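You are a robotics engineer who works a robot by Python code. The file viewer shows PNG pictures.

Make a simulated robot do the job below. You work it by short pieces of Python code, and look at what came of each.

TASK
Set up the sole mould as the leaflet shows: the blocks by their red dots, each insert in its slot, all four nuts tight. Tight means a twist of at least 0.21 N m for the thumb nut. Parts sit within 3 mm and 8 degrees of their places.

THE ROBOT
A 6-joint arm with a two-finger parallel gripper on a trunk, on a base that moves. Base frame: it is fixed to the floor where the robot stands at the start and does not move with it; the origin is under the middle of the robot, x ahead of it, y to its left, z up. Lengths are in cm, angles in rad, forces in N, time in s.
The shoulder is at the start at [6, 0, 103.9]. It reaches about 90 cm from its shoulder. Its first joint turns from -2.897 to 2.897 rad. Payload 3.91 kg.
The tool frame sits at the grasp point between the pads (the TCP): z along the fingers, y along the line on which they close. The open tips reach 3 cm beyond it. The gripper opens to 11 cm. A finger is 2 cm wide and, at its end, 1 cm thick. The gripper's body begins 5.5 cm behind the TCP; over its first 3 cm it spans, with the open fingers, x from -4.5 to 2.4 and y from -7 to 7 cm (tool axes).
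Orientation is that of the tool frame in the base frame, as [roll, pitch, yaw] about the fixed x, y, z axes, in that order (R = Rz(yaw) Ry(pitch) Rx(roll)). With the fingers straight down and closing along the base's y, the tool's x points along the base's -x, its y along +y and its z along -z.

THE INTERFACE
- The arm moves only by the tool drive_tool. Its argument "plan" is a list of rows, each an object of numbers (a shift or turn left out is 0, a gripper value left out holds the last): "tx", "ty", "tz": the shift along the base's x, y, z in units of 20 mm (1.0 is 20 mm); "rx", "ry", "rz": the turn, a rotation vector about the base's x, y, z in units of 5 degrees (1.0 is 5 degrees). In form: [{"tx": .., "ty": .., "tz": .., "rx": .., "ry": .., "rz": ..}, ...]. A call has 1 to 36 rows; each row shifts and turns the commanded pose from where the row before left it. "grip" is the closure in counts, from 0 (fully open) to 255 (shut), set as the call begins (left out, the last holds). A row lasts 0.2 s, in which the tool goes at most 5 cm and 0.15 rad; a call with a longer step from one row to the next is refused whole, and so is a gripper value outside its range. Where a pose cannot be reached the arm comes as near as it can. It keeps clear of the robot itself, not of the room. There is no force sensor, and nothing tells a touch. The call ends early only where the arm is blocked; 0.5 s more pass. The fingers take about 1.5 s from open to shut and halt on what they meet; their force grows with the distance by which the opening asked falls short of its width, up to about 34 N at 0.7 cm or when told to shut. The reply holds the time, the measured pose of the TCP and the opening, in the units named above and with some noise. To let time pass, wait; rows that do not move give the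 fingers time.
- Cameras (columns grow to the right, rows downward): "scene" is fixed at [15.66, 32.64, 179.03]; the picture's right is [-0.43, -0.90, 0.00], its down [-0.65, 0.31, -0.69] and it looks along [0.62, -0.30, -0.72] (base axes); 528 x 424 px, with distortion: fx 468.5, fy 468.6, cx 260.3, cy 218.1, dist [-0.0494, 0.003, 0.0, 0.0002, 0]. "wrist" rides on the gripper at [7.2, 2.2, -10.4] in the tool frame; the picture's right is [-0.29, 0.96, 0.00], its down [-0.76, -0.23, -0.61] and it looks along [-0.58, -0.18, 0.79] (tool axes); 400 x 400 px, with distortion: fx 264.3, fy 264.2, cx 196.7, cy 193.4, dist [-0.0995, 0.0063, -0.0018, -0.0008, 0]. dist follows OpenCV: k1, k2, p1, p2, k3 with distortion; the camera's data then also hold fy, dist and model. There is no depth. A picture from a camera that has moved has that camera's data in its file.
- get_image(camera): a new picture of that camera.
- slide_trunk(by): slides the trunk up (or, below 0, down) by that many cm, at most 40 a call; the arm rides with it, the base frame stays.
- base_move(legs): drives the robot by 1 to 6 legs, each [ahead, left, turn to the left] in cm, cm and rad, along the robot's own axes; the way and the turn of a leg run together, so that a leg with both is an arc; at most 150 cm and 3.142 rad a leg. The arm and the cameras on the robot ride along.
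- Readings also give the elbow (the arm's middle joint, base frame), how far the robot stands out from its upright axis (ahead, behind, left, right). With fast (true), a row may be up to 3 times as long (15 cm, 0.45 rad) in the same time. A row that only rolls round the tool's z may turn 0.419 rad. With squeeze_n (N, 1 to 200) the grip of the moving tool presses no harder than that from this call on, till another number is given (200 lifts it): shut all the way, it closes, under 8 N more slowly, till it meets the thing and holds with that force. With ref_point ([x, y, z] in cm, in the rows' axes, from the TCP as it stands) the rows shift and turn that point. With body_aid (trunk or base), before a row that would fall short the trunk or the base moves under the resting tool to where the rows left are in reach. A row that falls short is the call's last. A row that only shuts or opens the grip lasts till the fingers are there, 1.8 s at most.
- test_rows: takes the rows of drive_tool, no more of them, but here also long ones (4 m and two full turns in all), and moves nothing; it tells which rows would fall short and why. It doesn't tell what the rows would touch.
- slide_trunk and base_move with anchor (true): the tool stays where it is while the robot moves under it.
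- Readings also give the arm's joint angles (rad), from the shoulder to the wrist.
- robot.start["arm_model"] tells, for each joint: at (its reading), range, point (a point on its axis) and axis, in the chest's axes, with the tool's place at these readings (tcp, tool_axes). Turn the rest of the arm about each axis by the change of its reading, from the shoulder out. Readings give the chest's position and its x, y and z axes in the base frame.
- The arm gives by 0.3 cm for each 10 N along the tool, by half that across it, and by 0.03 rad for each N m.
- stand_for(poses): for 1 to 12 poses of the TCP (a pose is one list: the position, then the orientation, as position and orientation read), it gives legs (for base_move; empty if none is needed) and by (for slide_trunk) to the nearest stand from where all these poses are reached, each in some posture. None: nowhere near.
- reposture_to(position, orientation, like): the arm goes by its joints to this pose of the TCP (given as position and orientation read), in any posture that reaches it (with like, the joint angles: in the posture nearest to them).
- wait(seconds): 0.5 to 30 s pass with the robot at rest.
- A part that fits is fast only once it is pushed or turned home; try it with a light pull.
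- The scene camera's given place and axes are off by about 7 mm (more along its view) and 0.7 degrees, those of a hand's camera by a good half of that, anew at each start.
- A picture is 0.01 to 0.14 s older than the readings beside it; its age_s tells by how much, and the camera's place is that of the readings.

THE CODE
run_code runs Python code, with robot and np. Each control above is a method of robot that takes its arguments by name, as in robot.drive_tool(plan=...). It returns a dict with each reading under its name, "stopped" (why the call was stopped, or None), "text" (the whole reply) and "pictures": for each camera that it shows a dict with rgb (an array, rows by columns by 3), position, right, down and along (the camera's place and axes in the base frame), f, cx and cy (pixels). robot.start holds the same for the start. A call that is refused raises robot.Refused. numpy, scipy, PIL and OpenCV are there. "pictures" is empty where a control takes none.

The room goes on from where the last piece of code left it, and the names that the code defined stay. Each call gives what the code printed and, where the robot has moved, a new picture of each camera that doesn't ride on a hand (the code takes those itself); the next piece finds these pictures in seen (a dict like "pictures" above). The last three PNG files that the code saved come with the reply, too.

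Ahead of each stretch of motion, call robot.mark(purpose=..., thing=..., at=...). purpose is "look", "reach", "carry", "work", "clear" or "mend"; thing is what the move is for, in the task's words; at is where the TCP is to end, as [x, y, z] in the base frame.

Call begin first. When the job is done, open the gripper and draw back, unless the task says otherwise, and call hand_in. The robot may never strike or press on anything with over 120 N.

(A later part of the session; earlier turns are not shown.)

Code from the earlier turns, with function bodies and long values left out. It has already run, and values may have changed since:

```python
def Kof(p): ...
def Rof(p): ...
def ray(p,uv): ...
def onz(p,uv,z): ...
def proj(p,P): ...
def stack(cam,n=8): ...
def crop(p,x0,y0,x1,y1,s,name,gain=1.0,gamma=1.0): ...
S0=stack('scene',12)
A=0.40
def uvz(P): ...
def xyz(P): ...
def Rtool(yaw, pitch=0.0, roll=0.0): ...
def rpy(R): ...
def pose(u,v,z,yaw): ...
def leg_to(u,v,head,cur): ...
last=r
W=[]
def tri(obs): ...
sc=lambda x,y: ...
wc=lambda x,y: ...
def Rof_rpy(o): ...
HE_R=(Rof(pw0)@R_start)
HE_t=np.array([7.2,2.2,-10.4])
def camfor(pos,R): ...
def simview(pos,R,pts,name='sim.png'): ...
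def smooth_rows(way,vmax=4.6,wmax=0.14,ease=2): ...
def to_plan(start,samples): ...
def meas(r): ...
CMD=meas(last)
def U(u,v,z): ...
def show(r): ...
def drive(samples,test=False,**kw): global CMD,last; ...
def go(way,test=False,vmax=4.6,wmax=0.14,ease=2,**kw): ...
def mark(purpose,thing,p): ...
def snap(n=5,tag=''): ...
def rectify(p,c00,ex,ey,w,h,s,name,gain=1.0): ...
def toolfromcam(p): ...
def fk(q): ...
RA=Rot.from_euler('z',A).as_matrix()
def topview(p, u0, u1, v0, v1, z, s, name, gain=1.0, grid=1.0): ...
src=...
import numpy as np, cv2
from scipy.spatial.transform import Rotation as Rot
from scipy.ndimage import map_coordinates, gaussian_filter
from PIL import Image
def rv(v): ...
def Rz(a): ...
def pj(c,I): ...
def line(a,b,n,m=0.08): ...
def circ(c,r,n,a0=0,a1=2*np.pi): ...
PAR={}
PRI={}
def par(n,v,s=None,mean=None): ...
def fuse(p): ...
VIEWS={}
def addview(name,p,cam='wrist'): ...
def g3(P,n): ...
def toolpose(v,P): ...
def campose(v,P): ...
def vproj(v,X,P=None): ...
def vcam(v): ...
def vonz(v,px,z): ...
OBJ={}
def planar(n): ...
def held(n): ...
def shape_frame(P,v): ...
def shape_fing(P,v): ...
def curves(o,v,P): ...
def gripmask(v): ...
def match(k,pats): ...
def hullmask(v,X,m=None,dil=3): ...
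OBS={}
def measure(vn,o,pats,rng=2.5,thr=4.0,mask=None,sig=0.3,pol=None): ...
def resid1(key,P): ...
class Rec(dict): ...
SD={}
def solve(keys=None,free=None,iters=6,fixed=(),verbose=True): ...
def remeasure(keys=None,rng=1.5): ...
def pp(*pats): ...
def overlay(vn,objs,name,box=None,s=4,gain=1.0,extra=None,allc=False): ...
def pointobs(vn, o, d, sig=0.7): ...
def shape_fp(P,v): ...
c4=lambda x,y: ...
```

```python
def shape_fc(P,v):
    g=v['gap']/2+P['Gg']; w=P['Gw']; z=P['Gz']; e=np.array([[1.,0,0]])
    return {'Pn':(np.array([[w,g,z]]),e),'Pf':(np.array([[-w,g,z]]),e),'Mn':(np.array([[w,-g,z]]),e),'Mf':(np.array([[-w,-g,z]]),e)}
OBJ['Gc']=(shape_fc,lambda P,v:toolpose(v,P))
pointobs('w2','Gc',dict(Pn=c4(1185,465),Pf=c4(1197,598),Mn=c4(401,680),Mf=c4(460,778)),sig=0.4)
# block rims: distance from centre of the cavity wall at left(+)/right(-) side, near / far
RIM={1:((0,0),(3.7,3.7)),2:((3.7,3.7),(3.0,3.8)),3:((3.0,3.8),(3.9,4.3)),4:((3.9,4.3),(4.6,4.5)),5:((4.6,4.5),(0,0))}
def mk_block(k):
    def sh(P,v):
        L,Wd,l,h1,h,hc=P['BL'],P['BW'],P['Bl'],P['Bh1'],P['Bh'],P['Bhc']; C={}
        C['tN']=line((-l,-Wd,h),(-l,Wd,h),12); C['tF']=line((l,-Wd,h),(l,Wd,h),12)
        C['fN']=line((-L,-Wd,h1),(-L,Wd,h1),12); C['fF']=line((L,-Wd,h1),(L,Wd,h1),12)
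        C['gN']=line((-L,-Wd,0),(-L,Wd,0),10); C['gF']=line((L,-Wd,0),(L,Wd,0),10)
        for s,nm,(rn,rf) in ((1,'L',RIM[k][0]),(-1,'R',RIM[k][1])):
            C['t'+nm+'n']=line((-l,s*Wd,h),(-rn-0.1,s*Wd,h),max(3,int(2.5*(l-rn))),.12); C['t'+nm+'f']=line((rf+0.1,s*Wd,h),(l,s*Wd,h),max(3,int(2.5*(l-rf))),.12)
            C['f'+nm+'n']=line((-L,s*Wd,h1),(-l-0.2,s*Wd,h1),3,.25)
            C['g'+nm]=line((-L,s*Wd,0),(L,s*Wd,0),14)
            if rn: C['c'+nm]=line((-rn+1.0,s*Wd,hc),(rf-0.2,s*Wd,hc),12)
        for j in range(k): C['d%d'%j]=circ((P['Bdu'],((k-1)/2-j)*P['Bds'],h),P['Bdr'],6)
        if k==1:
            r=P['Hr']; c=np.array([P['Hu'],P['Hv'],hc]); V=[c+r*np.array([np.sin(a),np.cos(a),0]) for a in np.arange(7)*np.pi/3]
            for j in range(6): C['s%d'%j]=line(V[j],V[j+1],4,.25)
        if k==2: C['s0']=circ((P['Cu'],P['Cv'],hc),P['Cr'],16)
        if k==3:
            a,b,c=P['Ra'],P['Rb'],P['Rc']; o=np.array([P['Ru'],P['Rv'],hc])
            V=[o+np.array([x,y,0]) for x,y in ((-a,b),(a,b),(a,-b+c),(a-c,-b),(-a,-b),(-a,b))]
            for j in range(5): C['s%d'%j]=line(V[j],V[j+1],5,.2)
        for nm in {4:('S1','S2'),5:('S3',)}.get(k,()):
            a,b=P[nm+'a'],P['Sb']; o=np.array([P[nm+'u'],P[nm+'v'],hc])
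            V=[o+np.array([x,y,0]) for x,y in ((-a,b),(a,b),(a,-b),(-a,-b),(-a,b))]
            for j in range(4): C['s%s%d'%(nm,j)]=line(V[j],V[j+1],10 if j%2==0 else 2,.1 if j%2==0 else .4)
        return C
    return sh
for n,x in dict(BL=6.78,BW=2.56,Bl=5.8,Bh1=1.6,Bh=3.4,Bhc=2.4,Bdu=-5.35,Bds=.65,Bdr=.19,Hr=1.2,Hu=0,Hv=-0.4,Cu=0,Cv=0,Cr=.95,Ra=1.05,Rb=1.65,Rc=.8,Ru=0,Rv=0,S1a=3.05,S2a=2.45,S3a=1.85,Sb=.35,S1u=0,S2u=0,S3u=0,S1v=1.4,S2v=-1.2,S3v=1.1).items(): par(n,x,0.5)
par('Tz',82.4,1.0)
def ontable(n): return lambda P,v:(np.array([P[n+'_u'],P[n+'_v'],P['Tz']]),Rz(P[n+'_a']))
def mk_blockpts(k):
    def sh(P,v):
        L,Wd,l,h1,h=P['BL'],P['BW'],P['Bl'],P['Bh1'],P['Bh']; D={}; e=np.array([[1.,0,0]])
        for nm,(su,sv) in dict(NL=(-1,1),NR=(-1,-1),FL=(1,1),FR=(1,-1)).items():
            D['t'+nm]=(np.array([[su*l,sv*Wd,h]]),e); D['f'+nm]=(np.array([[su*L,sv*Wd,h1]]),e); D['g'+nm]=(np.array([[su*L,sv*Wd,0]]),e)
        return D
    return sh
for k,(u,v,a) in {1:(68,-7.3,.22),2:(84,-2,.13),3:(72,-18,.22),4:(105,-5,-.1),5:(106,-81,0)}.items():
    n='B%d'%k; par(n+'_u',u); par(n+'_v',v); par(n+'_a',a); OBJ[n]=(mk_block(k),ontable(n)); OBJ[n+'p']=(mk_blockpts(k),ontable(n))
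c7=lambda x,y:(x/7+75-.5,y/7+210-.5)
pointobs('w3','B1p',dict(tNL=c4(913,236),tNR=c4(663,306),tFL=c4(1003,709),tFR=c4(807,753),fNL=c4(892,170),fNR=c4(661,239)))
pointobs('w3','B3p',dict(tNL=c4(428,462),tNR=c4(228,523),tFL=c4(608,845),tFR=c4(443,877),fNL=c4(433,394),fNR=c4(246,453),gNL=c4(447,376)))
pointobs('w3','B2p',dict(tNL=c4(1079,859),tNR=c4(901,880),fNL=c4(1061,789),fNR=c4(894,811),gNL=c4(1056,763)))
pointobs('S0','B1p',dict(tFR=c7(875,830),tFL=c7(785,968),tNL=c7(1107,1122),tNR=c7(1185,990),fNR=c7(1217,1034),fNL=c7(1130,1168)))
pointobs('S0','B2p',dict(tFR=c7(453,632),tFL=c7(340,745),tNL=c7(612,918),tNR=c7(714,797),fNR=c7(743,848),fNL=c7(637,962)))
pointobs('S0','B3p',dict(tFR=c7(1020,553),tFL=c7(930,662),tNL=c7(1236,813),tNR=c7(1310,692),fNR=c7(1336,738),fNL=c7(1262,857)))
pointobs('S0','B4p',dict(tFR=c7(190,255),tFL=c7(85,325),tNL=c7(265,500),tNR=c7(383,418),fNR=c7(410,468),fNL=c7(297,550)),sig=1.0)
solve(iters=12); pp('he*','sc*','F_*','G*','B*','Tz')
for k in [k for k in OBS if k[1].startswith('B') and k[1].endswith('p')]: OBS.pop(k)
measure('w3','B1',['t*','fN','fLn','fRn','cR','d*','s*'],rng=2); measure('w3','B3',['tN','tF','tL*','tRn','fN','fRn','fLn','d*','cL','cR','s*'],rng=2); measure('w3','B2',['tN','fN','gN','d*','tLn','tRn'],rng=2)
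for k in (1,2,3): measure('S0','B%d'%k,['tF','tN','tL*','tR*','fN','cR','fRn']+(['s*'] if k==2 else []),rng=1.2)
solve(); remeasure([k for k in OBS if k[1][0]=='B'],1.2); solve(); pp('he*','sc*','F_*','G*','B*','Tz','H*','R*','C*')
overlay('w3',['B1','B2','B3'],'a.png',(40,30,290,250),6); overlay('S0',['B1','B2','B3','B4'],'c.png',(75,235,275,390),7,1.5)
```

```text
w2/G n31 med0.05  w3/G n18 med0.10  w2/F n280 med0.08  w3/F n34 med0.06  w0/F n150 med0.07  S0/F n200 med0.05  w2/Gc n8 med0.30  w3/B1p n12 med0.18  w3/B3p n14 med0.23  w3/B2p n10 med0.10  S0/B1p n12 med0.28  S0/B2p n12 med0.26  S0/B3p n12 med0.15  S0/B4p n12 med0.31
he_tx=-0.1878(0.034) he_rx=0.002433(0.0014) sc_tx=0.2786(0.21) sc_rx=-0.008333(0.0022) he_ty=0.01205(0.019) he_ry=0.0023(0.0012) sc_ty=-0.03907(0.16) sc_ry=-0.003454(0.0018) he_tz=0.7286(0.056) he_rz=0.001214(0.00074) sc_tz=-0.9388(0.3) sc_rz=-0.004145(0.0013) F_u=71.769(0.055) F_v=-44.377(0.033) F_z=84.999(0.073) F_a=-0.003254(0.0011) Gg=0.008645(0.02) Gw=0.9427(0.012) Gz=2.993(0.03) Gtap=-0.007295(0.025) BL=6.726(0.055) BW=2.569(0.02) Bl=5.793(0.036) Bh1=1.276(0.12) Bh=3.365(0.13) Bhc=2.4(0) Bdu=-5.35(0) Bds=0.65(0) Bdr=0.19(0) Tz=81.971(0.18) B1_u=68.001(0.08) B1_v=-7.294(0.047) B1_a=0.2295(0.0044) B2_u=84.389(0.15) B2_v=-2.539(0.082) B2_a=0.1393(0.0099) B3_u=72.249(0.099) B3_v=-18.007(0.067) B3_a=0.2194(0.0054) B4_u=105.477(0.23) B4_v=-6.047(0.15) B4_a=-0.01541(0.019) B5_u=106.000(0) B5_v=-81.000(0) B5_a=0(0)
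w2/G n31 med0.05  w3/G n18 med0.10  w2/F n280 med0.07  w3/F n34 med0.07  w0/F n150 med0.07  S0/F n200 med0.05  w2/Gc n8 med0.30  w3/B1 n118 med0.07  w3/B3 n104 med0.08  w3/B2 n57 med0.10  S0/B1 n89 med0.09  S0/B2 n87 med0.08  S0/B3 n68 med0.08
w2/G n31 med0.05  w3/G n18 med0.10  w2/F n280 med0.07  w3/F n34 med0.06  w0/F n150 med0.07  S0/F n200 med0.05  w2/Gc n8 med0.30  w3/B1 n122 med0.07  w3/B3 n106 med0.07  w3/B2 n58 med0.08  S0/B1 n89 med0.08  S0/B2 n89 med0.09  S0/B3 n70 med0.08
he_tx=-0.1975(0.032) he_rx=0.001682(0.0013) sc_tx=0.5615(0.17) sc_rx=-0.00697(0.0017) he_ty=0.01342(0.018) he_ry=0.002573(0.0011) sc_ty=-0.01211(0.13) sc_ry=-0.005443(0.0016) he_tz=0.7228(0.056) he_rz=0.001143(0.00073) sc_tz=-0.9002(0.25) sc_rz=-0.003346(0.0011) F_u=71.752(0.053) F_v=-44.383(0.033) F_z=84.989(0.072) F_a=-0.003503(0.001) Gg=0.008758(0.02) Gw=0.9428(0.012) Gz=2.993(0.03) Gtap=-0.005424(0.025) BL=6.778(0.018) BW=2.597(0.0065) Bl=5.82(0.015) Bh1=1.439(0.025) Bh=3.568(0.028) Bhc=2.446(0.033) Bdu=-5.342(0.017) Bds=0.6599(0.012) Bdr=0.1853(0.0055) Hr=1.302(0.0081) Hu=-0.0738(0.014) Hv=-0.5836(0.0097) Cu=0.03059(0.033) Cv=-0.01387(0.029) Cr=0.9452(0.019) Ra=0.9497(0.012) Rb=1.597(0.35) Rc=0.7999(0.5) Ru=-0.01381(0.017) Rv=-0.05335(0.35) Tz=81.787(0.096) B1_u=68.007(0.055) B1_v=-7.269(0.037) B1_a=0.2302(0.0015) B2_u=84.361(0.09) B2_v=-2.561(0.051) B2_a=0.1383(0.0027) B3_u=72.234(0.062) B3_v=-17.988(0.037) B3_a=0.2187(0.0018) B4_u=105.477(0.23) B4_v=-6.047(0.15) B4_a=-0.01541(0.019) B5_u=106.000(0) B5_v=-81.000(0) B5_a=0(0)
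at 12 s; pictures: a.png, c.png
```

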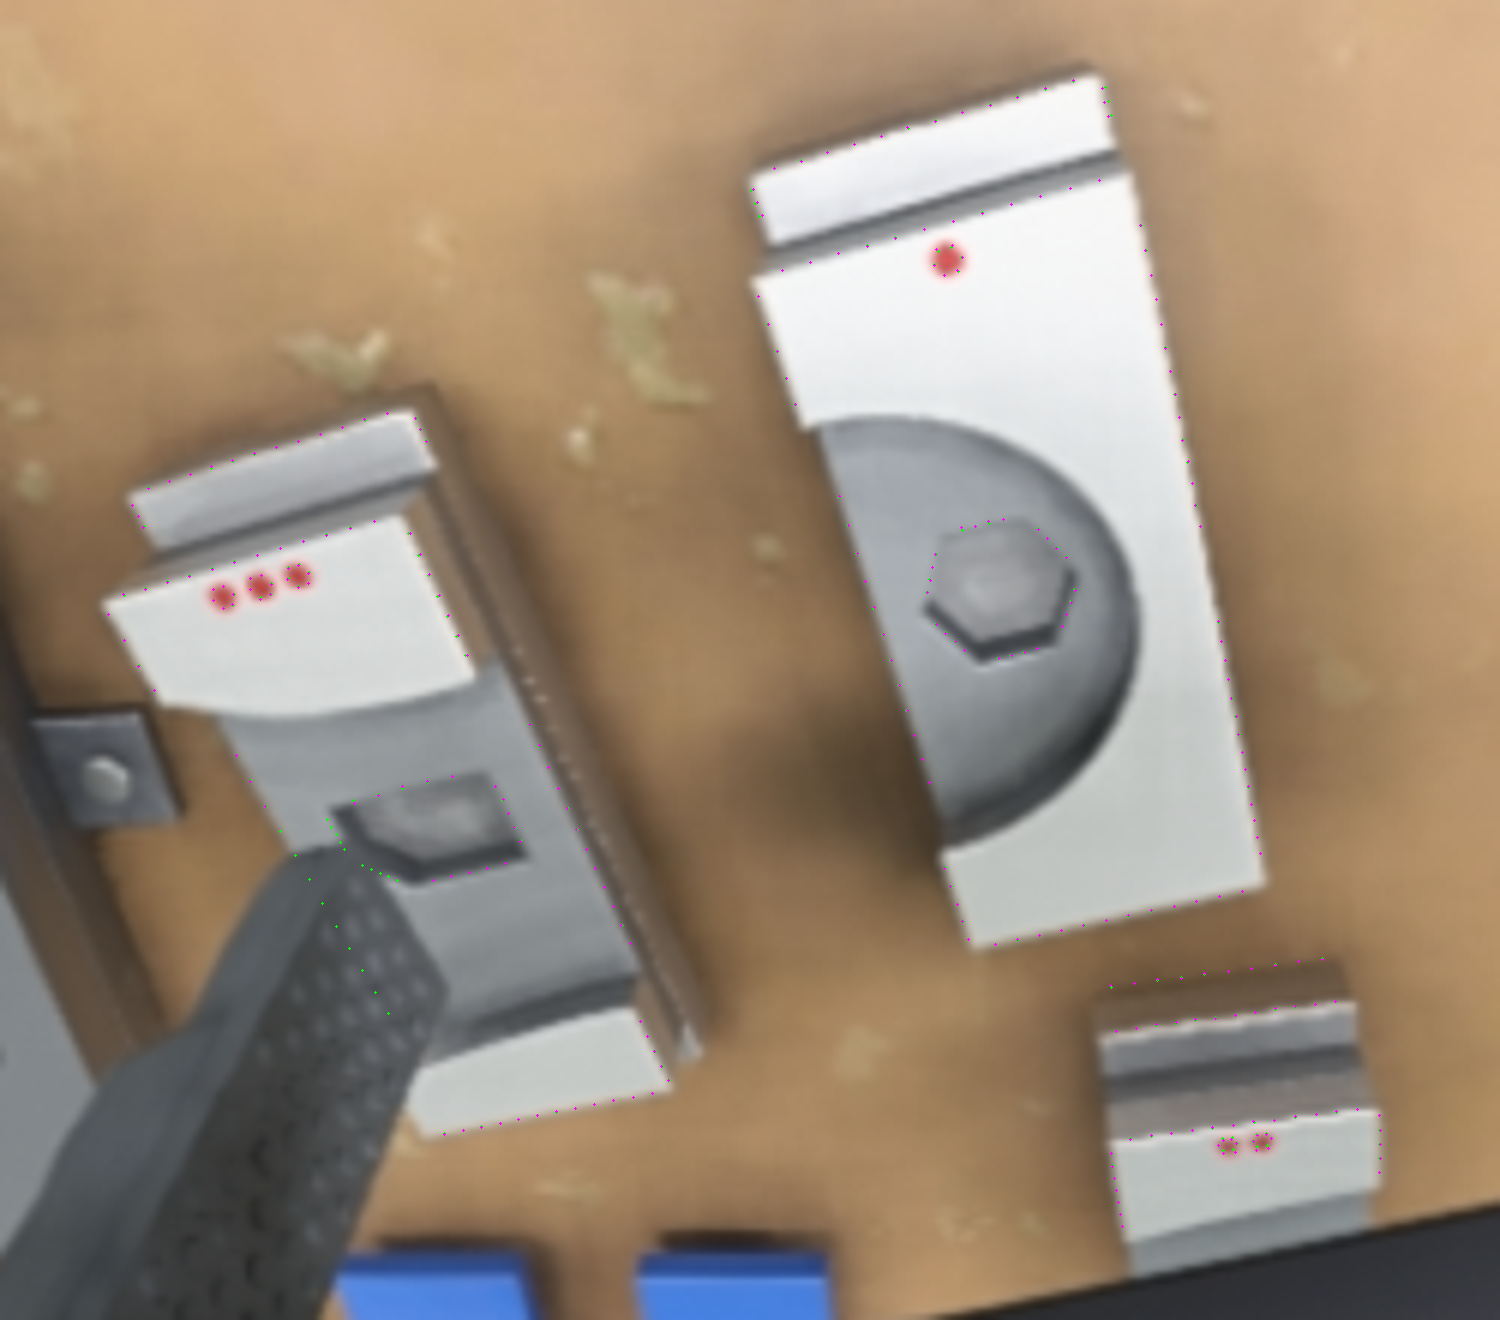

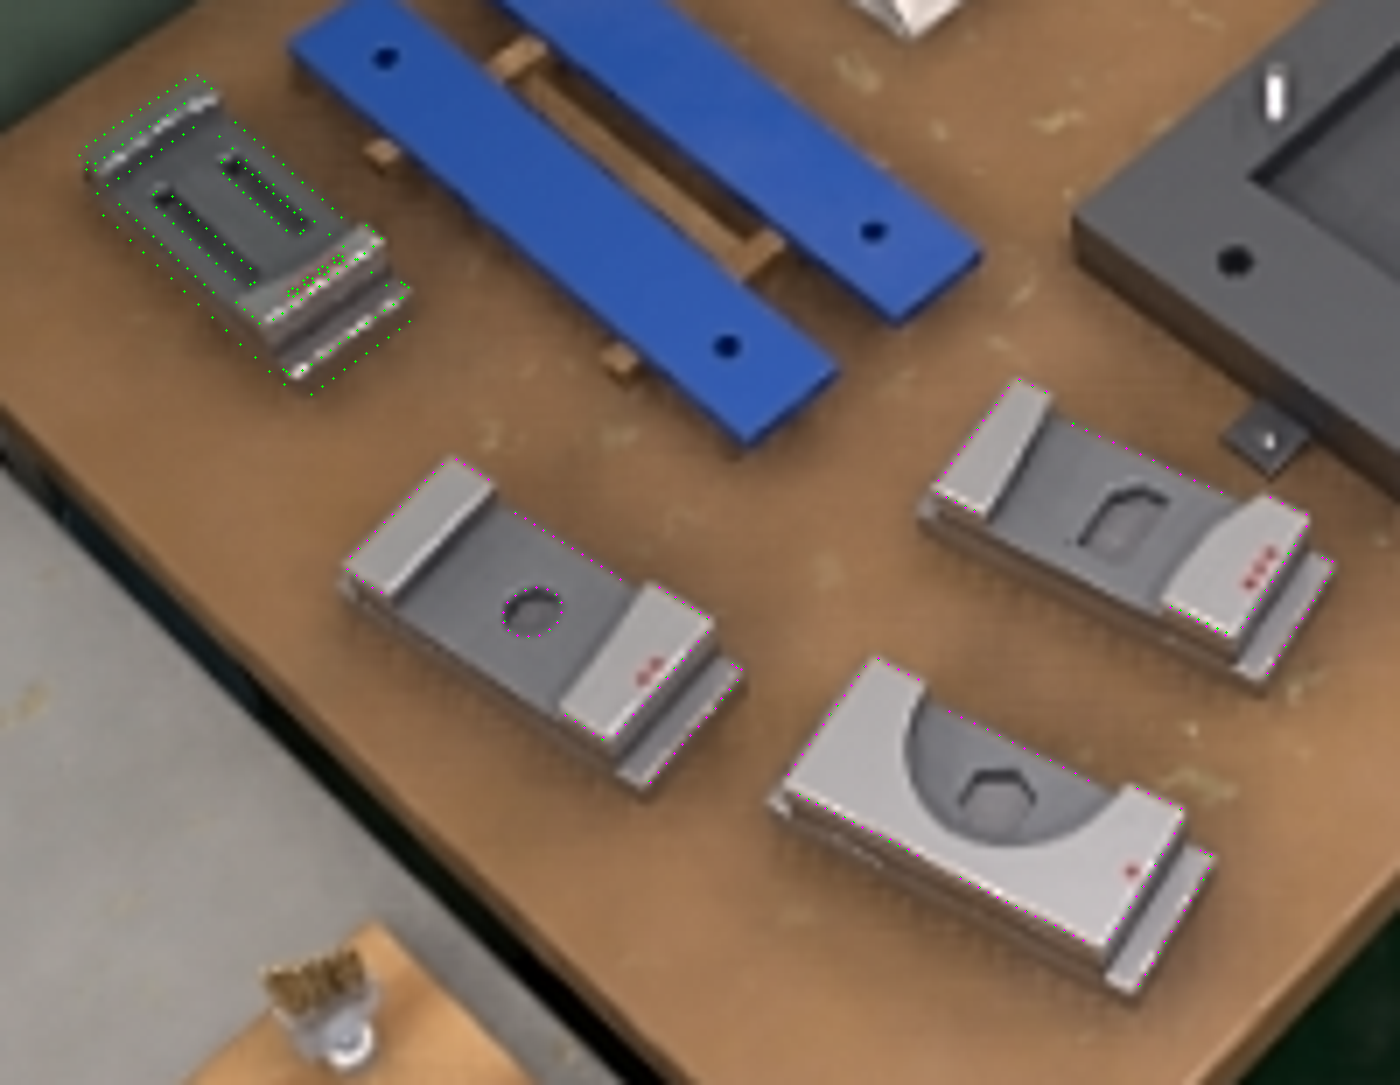

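```python
D0=np.diag([-1.,1,-1])
def RT(yaw): return Rz(yaw)@D0          # tool orientation in the table frame
def cnt(gap): return int(round(255*(1-gap/11.0)))
NV=[3]
def look(tag='',n=5):
    p=snap(n,tag); NV[0]+=1; name='w%d'%NV[0]; addview(name,p); global CUR; CUR=name; return name
def bias_from(vn):
    v=VIEWS[vn]; t,R=toolpose(v,PAR); c,Rc=v['p']['cmd']
    return t-RA.T@c, R@(RA.T@Rc).T
BIAS=[np.array([0.1,-0.1,0.0]),rv([-0.002,0,0])]
def W2C(t,R,bias=None):
    b=BIAS if bias is None else bias
    return RA@(np.array(t,float)-b[0]), RA@(b[1].T@R)
def goT(way,bias=None,**kw): return go([W2C(t,R,bias) for t,R in way],**kw)
def markT(purpose,thing,t): mark(purpose,thing,RA@np.array(t,float))
def grip(g,**kw):
    global last
    r=robot.drive_tool(plan=[{}],grip=g,**kw); last=r; show(r); return r
def yawof(R): M=R@D0; return np.arctan2(M[1,0],M[0,0])
print(bias_from('w3')[0],Rot.from_matrix(bias_from('w3')[1]).as_rotvec(),bias_from('w2')[0],Rot.from_matrix(bias_from('w2')[1]).as_rotvec())
g=np.array([PAR['B1_u'],PAR['B1_v'],PAR['Tz']+1.85+3.0]); a=PAR['B1_a']
markT('reach','block 1 (one red dot)',g)
goT([(g+[0,0,4.5],RT(a)),(g,RT(a))],grip=cnt(7.4),vmax=3.0)
vn=look('b1 at grasp')
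measure(vn,'B1',['t*','fN','fLn','fRn','cR','d*','s*'],rng=3); measure(vn,'G',['tip*','back*'],rng=3,thr=10)
solve(verbose=False); remeasure([(vn,'B1')],1.2); solve(); pp('he*','F_*','G*','B*','Tz',vn+'*')
print(toolpose(VIEWS[vn],PAR)[0],g)
overlay(vn,['B1','G'],'a.png')
```

```text
[ 0.09737006 -0.11343967  0.06001764] [-0.00253764 -0.0002516  -0.00094951] [ 0.07429037 -0.06212394 -0.08211606] [-0.00367946  0.00050321 -0.00310364]
t 13.6 uvz [67.89 -7.12 86.67] err [-0.02  0.05  0.03] rot err [-0.0009  0.0023 -0.0016] gap 7.38 q [-0.552, 0.728, 0.0, 1.627, 0.003, 0.784, 0.314] stopped None
w2/G n31 med0.05  w3/G n18 med0.09  w2/F n280 med0.07  w3/F n34 med0.08  w0/F n150 med0.07  S0/F n200 med0.05  w2/Gc n8 med0.31  w3/B1 n122 med0.07  w3/B3 n106 med0.08  w3/B2 n58 med0.10  S0/B1 n89 med0.08  S0/B2 n89 med0.09  S0/B3 n70 med0.10  w4/B1 n105 med0.11  w4/G n17 med0.28
he_tx=-0.1737(0.025) he_rx=9.701e-05(0.0012) he_ty=0.02058(0.017) he_ry=0.002503(0.0011) he_tz=0.6405(0.043) he_rz=0.001548(0.00067) F_u=71.691(0.042) F_v=-44.359(0.031) F_z=85.025(0.057) F_a=-0.002791(0.00097) Gg=0.04151(0.012) Gw=0.9515(0.012) Gz=2.993(0.03) Gtap=-0.01184(0.023) BL=6.783(0.014) BW=2.595(0.0053) Bl=5.812(0.012) Bh1=1.437(0.025) Bh=3.56(0.026) Bhc=2.46(0.029) Bdu=-5.345(0.013) Bds=0.6602(0.012) Bdr=0.1892(0.0045) Tz=81.872(0.069) B1_u=67.903(0.038) B1_v=-7.209(0.025) B1_a=0.2312(0.0012) B2_u=84.238(0.064) B2_v=-2.495(0.038) B2_a=0.1391(0.0026) B3_u=72.134(0.044) B3_v=-17.917(0.029) B3_a=0.2202(0.0017) B4_u=105.477(0.23) B4_v=-6.047(0.15) B4_a=-0.01541(0.019) B5_u=106.000(0) B5_v=-81.000(0) B5_a=0(0) w4_tx=0.04271(0.025) w4_rx=-0.0003691(0.0012) w4_ty=-0.05829(0.025) w4_ry=0.0005961(0.0012) w4_tz=-0.003653(0.028) w4_rz=-0.0003044(0.00097)
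[67.94580247 -7.19462294 86.68830881] [68.00702079 -7.26902556 86.63717898]
at 14 s; pictures: scene, a.png
```

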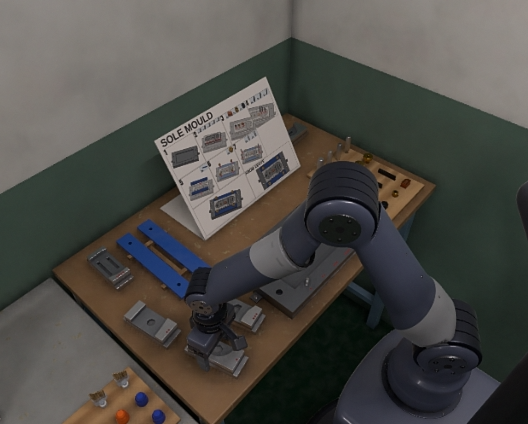

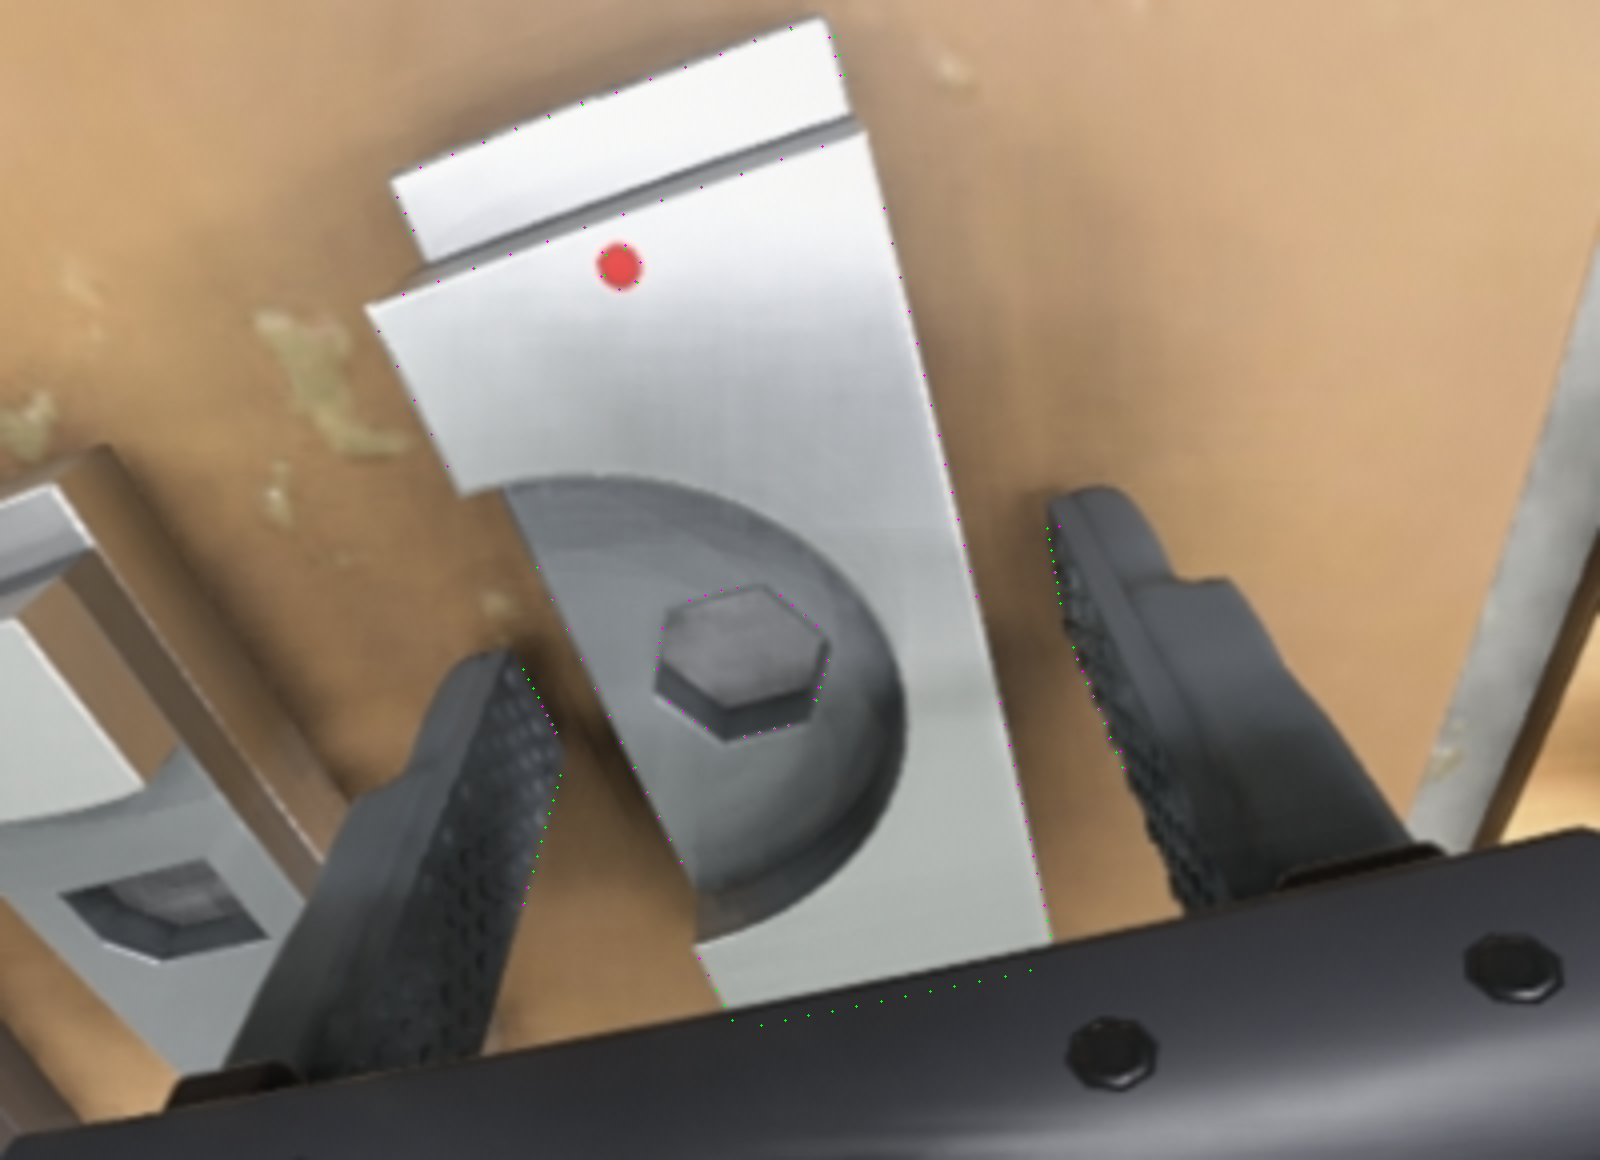

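```python
PRI['Gg']=(0,0.15)
remeasure([k for k in OBS if k[1]=='G'],2); solve(); pp('he*','F_*','G*','Bh*','B1*','Tz',vn+'*')
t=toolpose(VIEWS[vn],PAR)[0]; print(t,'tip above table',t[2]-3-PAR['Tz'])
```

```text
w2/G n31 med0.05  w3/G n18 med0.09  w2/F n280 med0.07  w3/F n34 med0.08  w0/F n150 med0.07  S0/F n200 med0.05  w2/Gc n8 med0.31  w3/B1 n122 med0.07  w3/B3 n106 med0.08  w3/B2 n58 med0.10  S0/B1 n89 med0.08  S0/B2 n89 med0.09  S0/B3 n70 med0.10  w4/B1 n105 med0.11  w4/G n16 med0.25
he_tx=-0.1173(0.029) he_rx=0.0001012(0.0012) he_ty=0.03871(0.017) he_ry=0.002543(0.0011) he_tz=0.5368(0.05) he_rz=0.001645(0.00067) F_u=71.628(0.045) F_v=-44.343(0.032) F_z=85.137(0.063) F_a=-0.002739(0.00097) Gg=0.08518(0.016) Gw=0.9582(0.012) Gz=2.994(0.03) Gtap=-0.007758(0.023) Bh1=1.436(0.025) Bh=3.559(0.026) Bhc=2.46(0.029) Tz=81.981(0.074) B1_u=67.841(0.04) B1_v=-7.205(0.025) B1_a=0.2312(0.0012) w4_tx=0.0421(0.025) w4_rx=-0.0003686(0.0012) w4_ty=-0.05855(0.025) w4_ry=0.0006023(0.0012) w4_tz=-0.002808(0.028) w4_rz=-0.0003002(0.00097)
[67.94519258 -7.19488119 86.68915416] tip above table 1.7085599894067514
at 14 s; pictures: none, as the robot has not moved
```

```python
markT('reach','block 1 (one red dot)',t+[-0.08,0,0.13])
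r=drive([(CMD[0]+RA@np.array([-0.08,0,0.13]),CMD[1])]*3,grip=255)
vn=look('b1 gripped')
def addheld(n,shape,vn,t_obj,R_obj,tilt=0.02):
    t,R=toolpose(VIEWS[vn],PAR); a=R.T@(np.array(t_obj)-t); b=Rot.from_matrix(D0@R.T@R_obj).as_rotvec()
    for i,k in enumerate('xyz'): par(n+'_t'+k,a[i],0.3); par(n+'_r'+k,b[i],tilt if k!='z' else 0.05)
    OBJ[n]=(shape,held(n))
addheld('K1',mk_block(1),vn,*OBJ['B1'][1](PAR,None))
measure(vn,'K1',['t*','fN','fLn','fRn','cR','d*','s*'],rng=3)
solve([(vn,'K1')],free=['K1*']); remeasure([(vn,'K1')],1.2); solve([(vn,'K1')],free=['K1*']); pp('K1*')
overlay(vn,['K1'],'a.png')
```

```text
t 15.0 uvz [67.73 -7.2  86.77] err [-0.09 -0.03  0.  ] rot err [-0.0011  0.0033 -0.0016] gap 5.13 q [-0.552, 0.726, 0.0, 1.632, 0.003, 0.784, 0.316] stopped None
w5/K1 n82 med0.12
w5/K1 n82 med0.11
K1_tx=-0.05172(0.0056) K1_rx=0.001983(0.0033) K1_ty=0.001316(0.011) K1_ry=-0.004918(0.0016) K1_tz=4.757(0.012) K1_rz=0.0002729(0.00091)
at 15 s; pictures: scene, a.png
```

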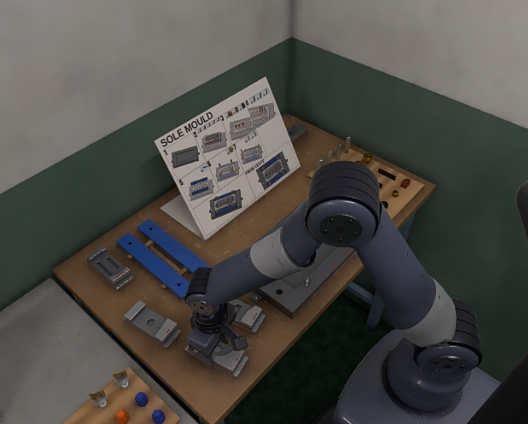

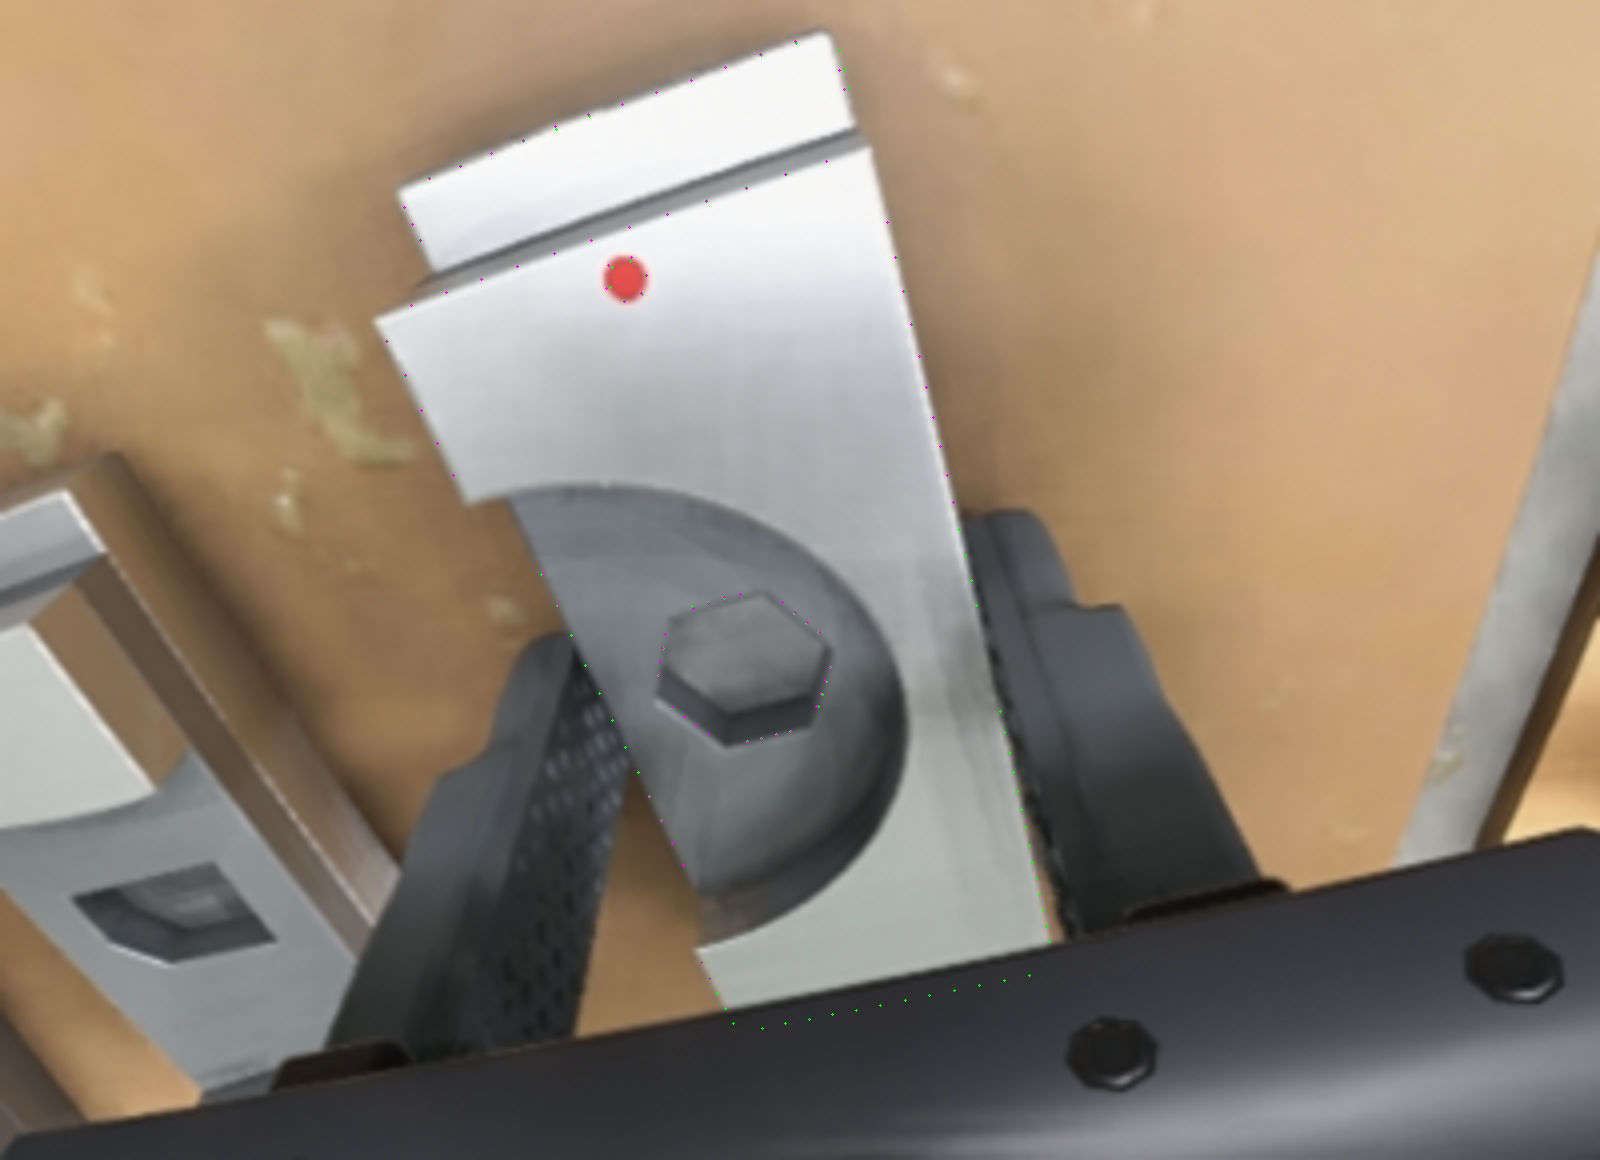

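```python
def Fpose(): return OBJ['F'][1](PAR,None)
def Fpt(u,v,z): t,R=Fpose(); return t+R@np.array([u,v,z],float)
def tool_for(n,t_obj,R_obj,tilt=True):
    b=g3(PAR,n+'_r').copy()
    if not tilt: b[:2]=0
    R=R_obj@rv(b).T@D0
    return np.array(t_obj)-R@g3(PAR,n+'_t'),R
def boxpts(o,vn,hx,hy,z0,z1):
    t,R=OBJ[o][1](PAR,VIEWS[vn]); return np.array([(x,y,z) for x in (-hx,hx) for y in (-hy,hy) for z in (z0,z1)])@R.T+t
def blockmask(o,vn,m=None):
    v=VIEWS[vn]; m=hullmask(v,boxpts(o,vn,PAR['BL'],PAR['BW'],0,PAR['Bh1']),m,2); return hullmask(v,boxpts(o,vn,PAR['Bl'],PAR['BW'],0,PAR['Bh']),m,2)
def relF(o,vn):
    t,R=OBJ[o][1](PAR,VIEWS[vn]); tf,Rf=Fpose(); return Rf.T@(t-tf), Rot.from_matrix(Rf.T@R).as_rotvec()
BIAS=[np.array([0.02,-0.03,0.0]),rv([-0.002,0.001,-0.001])]
t0,R0=toolpose(VIEWS[vn],PAR)
th,Rh=tool_for('K1',Fpt(0,10.38,0.7),Fpose()[1],tilt=False)
markT('carry','block 1 (one red dot)',th-[0,0,2.3])
goT([(t0+[0,0,4.5],R0),(np.array([t0[0]+0.5,t0[1]-3,94.3]),RT(0.2)),(np.array([th[0],th[1]+2,94.3]),Rh),(np.array([th[0],th[1],93.3]),Rh),(th,Rh)],vmax=3.5)
vn=look('b1 hover')
addheld('K1b',mk_block(1),vn,*OBJ['K1'][1](PAR,VIEWS[vn]))
measure(vn,'K1b',['t*','fN','fLn','fRn','cR','d*','s*'],rng=3)
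measure(vn,'F',['o*','p*','h*','d*','bF','bR'],rng=3,mask=blockmask('K1b',vn))
solve(verbose=False); remeasure([(vn,'K1b'),(vn,'F')],1.2); solve(); pp('he*','F_*','K1*',vn+'*')
print(relF('K1b',vn))
overlay(vn,['K1b','F'],'a.png')
```

```text
t 18.5 uvz [ 71.59 -34.07  90.55] err [-0.   -0.13 -0.04] rot err [0.0006 0.001  0.0006] gap 5.13 q [0.096, 0.599, 0.0, 1.702, 0.003, 0.841, -0.103] stopped None
w2/G n31 med0.04  w3/G n18 med0.09  w2/F n280 med0.07  w3/F n34 med0.08  w0/F n150 med0.07  S0/F n200 med0.06  w2/Gc n8 med0.30  w3/B1 n122 med0.08  w3/B3 n106 med0.08  w3/B2 n58 med0.11  S0/B1 n89 med0.08  S0/B2 n89 med0.09  S0/B3 n70 med0.10  w4/B1 n105 med0.11  w4/G n16 med0.22  w5/K1 n82 med0.14  w6/K1b n83 med0.14  w6/F n54 med0.09
he_tx=-0.1005(0.028) he_rx=0.0008675(0.001) he_ty=0.02818(0.016) he_ry=0.001593(0.00095) he_tz=0.5349(0.049) he_rz=0.001805(0.00066) F_u=71.663(0.039) F_v=-44.319(0.026) F_z=85.179(0.058) F_a=-0.001908(0.00092) K1_tx=-0.06027(0.029) K1_rx=0.002213(0.0036) K1_ty=-0.0003775(0.015) K1_ry=-0.006952(0.0021) K1_tz=4.753(0.062) K1_rz=0.001298(0.0013) w6_tx=-0.05432(0.021) w6_rx=0.0003507(0.00096) w6_ty=-0.01562(0.021) w6_ry=1.814e-05(0.0011) w6_tz=-0.05024(0.024) w6_rz=-0.0005627(0.00081) K1b_tx=-0.06614(0.028) K1b_rx=-0.00151(0.003) K1b_ty=-0.01105(0.013) K1b_ry=-0.007798(0.0021) K1b_tz=4.762(0.061) K1b_rz=0.001406(0.0013)
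(array([-0.03619444, 10.20959769,  0.59619375]), array([ 0.00248946, -0.00738528,  0.00105001]))
at 19 s; pictures: scene, a.png
```

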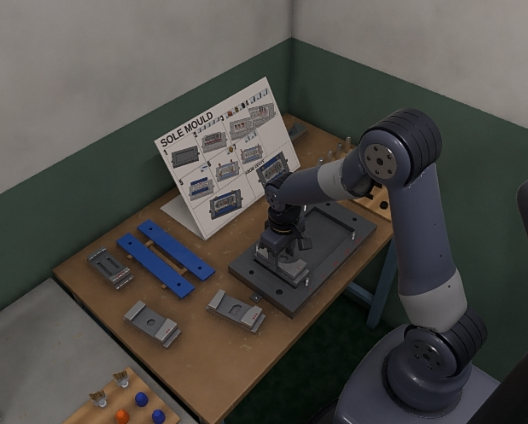

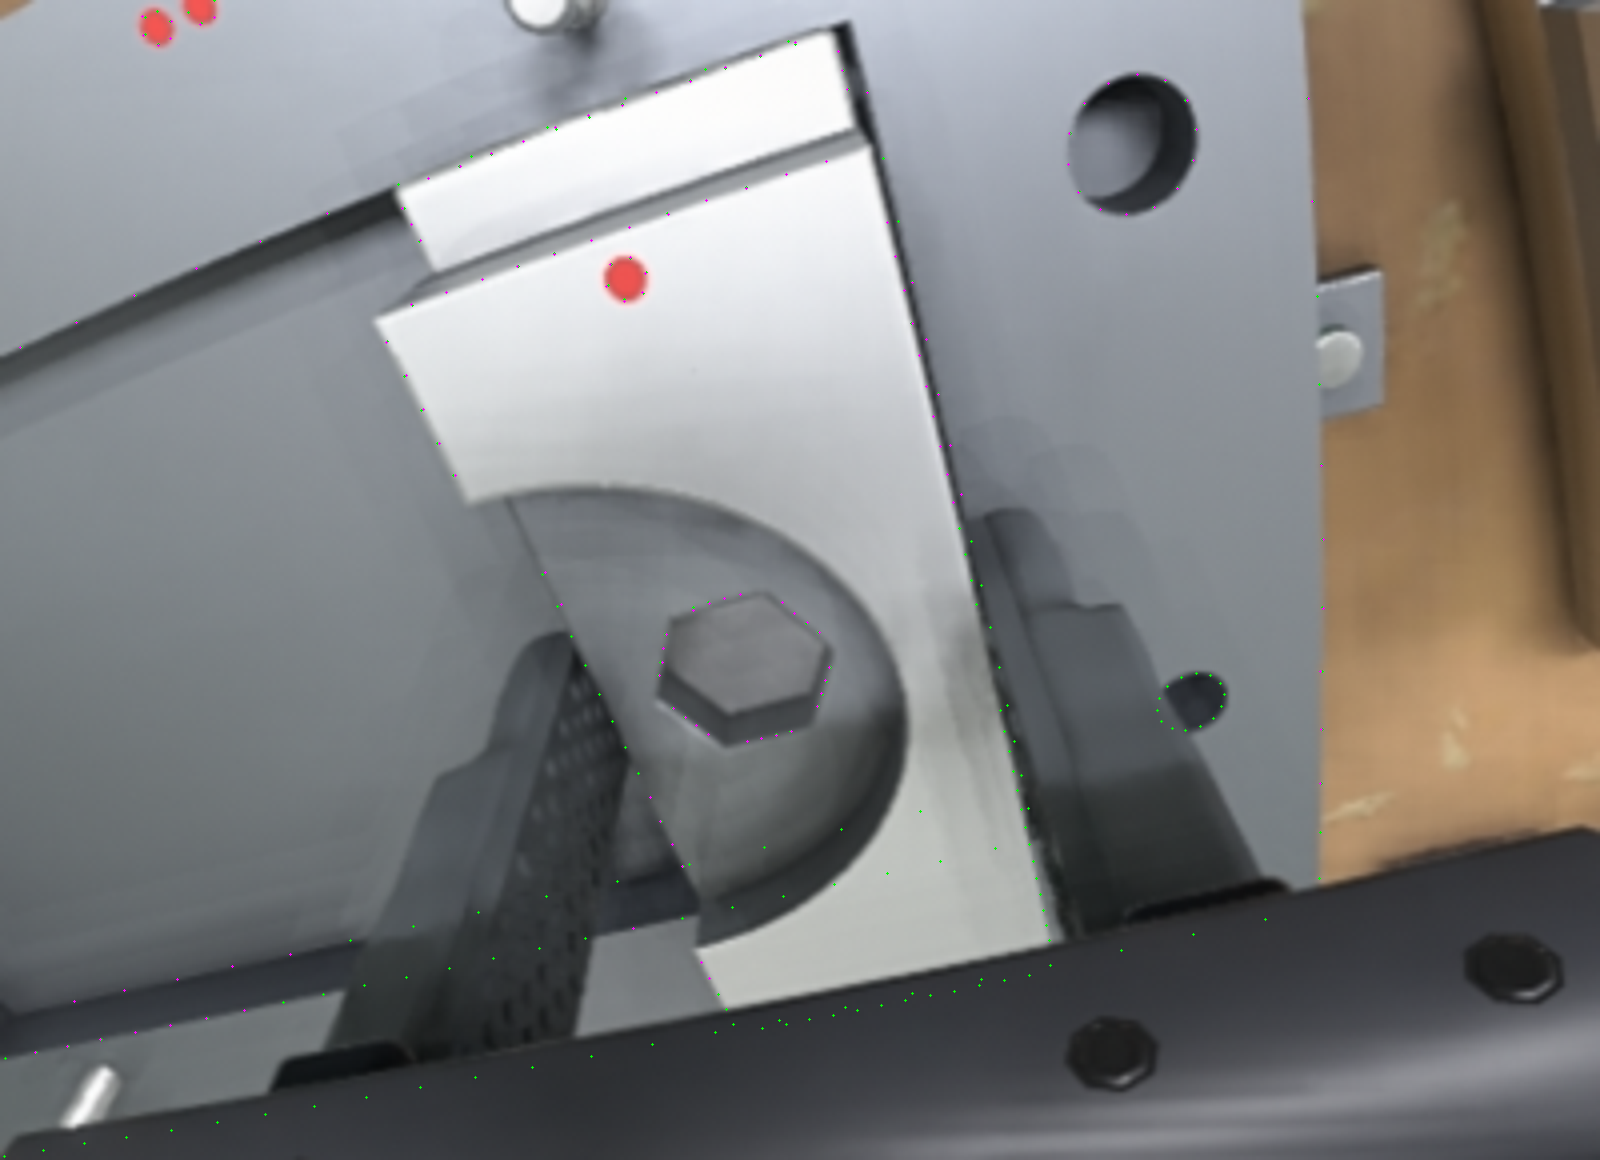

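```python
def rel(d,dyaw=0.0,n=None,drot=None,**kw):
    # list of relative steps (table frame), each (du,dv,dz) or (du,dv,dz,rows)
    smp=[];p,R=CMD
    steps=d if isinstance(d[0],(list,tuple,np.ndarray)) else [d]
    for i,s in enumerate(steps):
        m=int(s[3]) if len(s)>3 else (n or 2)
        for j in range(m):
            p=p+RA@np.array(s[:3],float)/m
            if i==0:
                R=Rz(dyaw/m)@R
                if drot is not None: R=rv(RA@np.array(drot)/m)@R
            smp.append((p,R))
    return drive(smp,**kw)
def fitblock(k,tag,pats,fp=('o*','p*','h*','d*','bF','bR'),others=(),prev=None,glob=False):
    vn=look(tag); n='K%d_%s'%(k,vn)
    addheld(n,mk_block(k),vn,*OBJ[prev][1](PAR,VIEWS[vn]))
    m=blockmask(n,vn)
    for o in others: m=blockmask(o,vn,m)
    measure(vn,n,pats,rng=2.5); measure(vn,'F',fp,rng=3,mask=m)
    keys=[(vn,n),(vn,'F')]; fr=[n+'*',vn+'_*']
    solve(keys,free=fr,verbose=False); remeasure(keys,1.2); solve(keys,free=fr)
    a,b=relF(n,vn); print(n,'in hand',g3(PAR,n+'_t').round(3),g3(PAR,n+'_r').round(4),'| rel frame',a.round(3),b.round(4))
    return vn,n,a,b
markT('carry','block 1 (one red dot)',th-[0,0,2.3])
r=rel([(0.045,0.12,-0.25,1),(0,0,-0.85,3)],dyaw=-0.001)
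P1=['t*','fN','fLn','fRn','cR','d*','s*']
vn,n,a,b=fitblock(1,'b1 in mouth',P1,prev='K1b')
overlay(vn,[n,'F'],'a.png',s=3)
```

```text
t 19.6 uvz [ 71.62 -33.79  89.57] err [-0.01  0.03  0.08] rot err [0.0006 0.001  0.0016] gap 5.13 q [0.091, 0.62, 0.0, 1.707, 0.003, 0.815, -0.098] stopped None
w7/K1_w7 n83 med0.14  w7/F n52 med0.12
K1_w7 in hand [-0.064 -0.016  4.763] [-0.0031 -0.0076  0.002 ] | rel frame [ 0.012 10.412 -0.375] [-0.0002 -0.0072  0.0013]
at 20 s; pictures: scene, a.png
```

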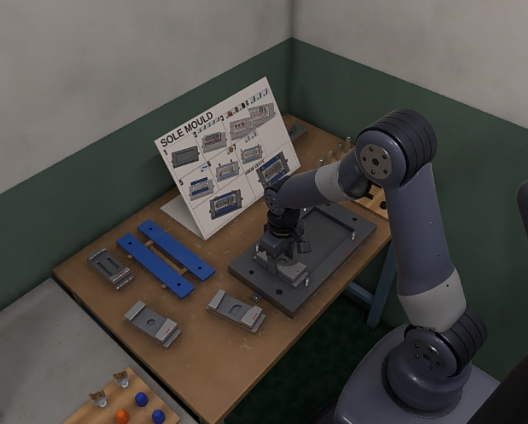

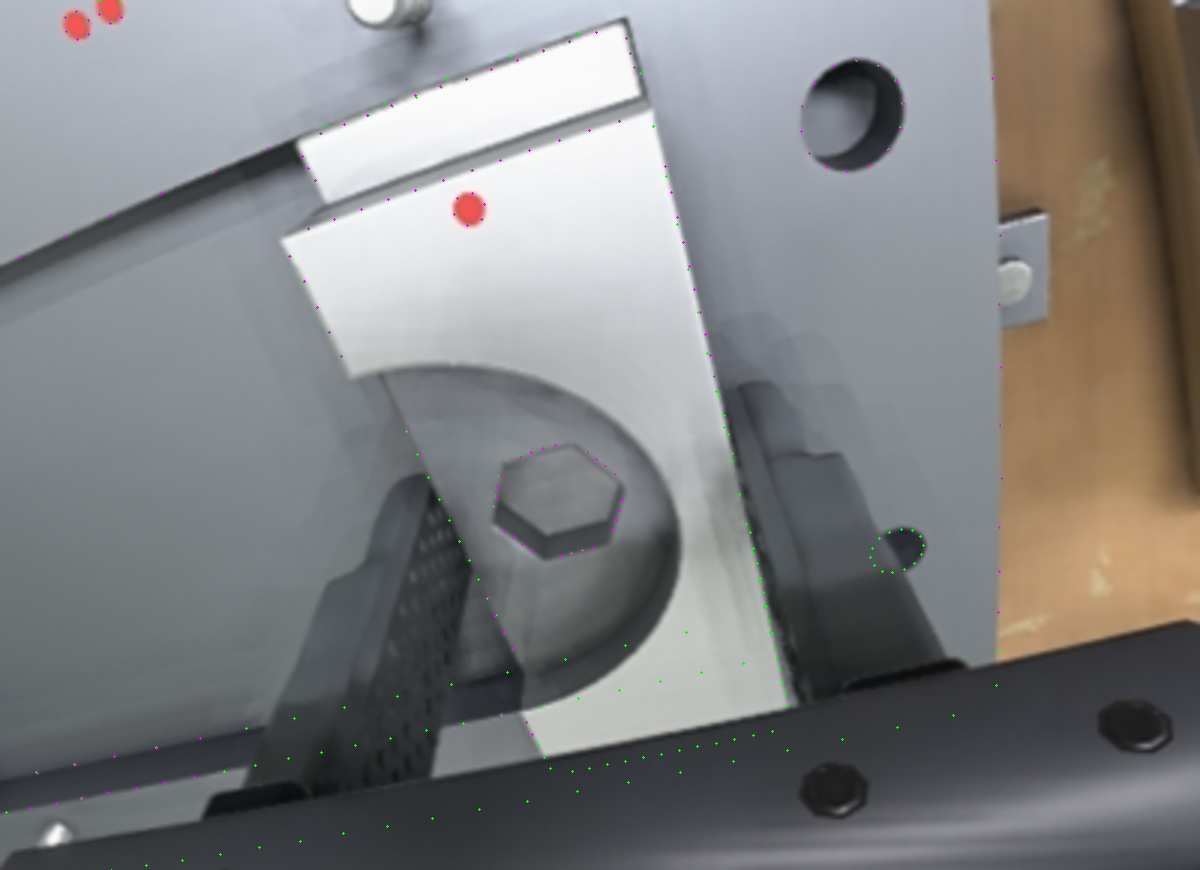

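```python
r=rel([(0,0.02,-1.0,3),(0,0.08,-0.22,2)],dyaw=-0.001)
vn,n,a,b=fitblock(1,'b1 seated',P1,prev=n)
overlay(vn,[n,'F'],'a.png',s=3)
```

```text
t 20.9 uvz [ 71.66 -33.68  88.35] err [0.03 0.04 0.08] rot err [-0.0004  0.001   0.0026] gap 5.13 q [0.087, 0.646, 0.0, 1.712, 0.002, 0.784, -0.091] stopped None
w8/K1_w8 n83 med0.13  w8/F n47 med0.10
K1_w8 in hand [-0.064  0.007  4.746] [ 0.0047 -0.0076  0.0007] | rel frame [ 0.037 10.54  -1.567] [ 0.0057 -0.0074 -0.0006]
at 21 s; pictures: scene, a.png
```

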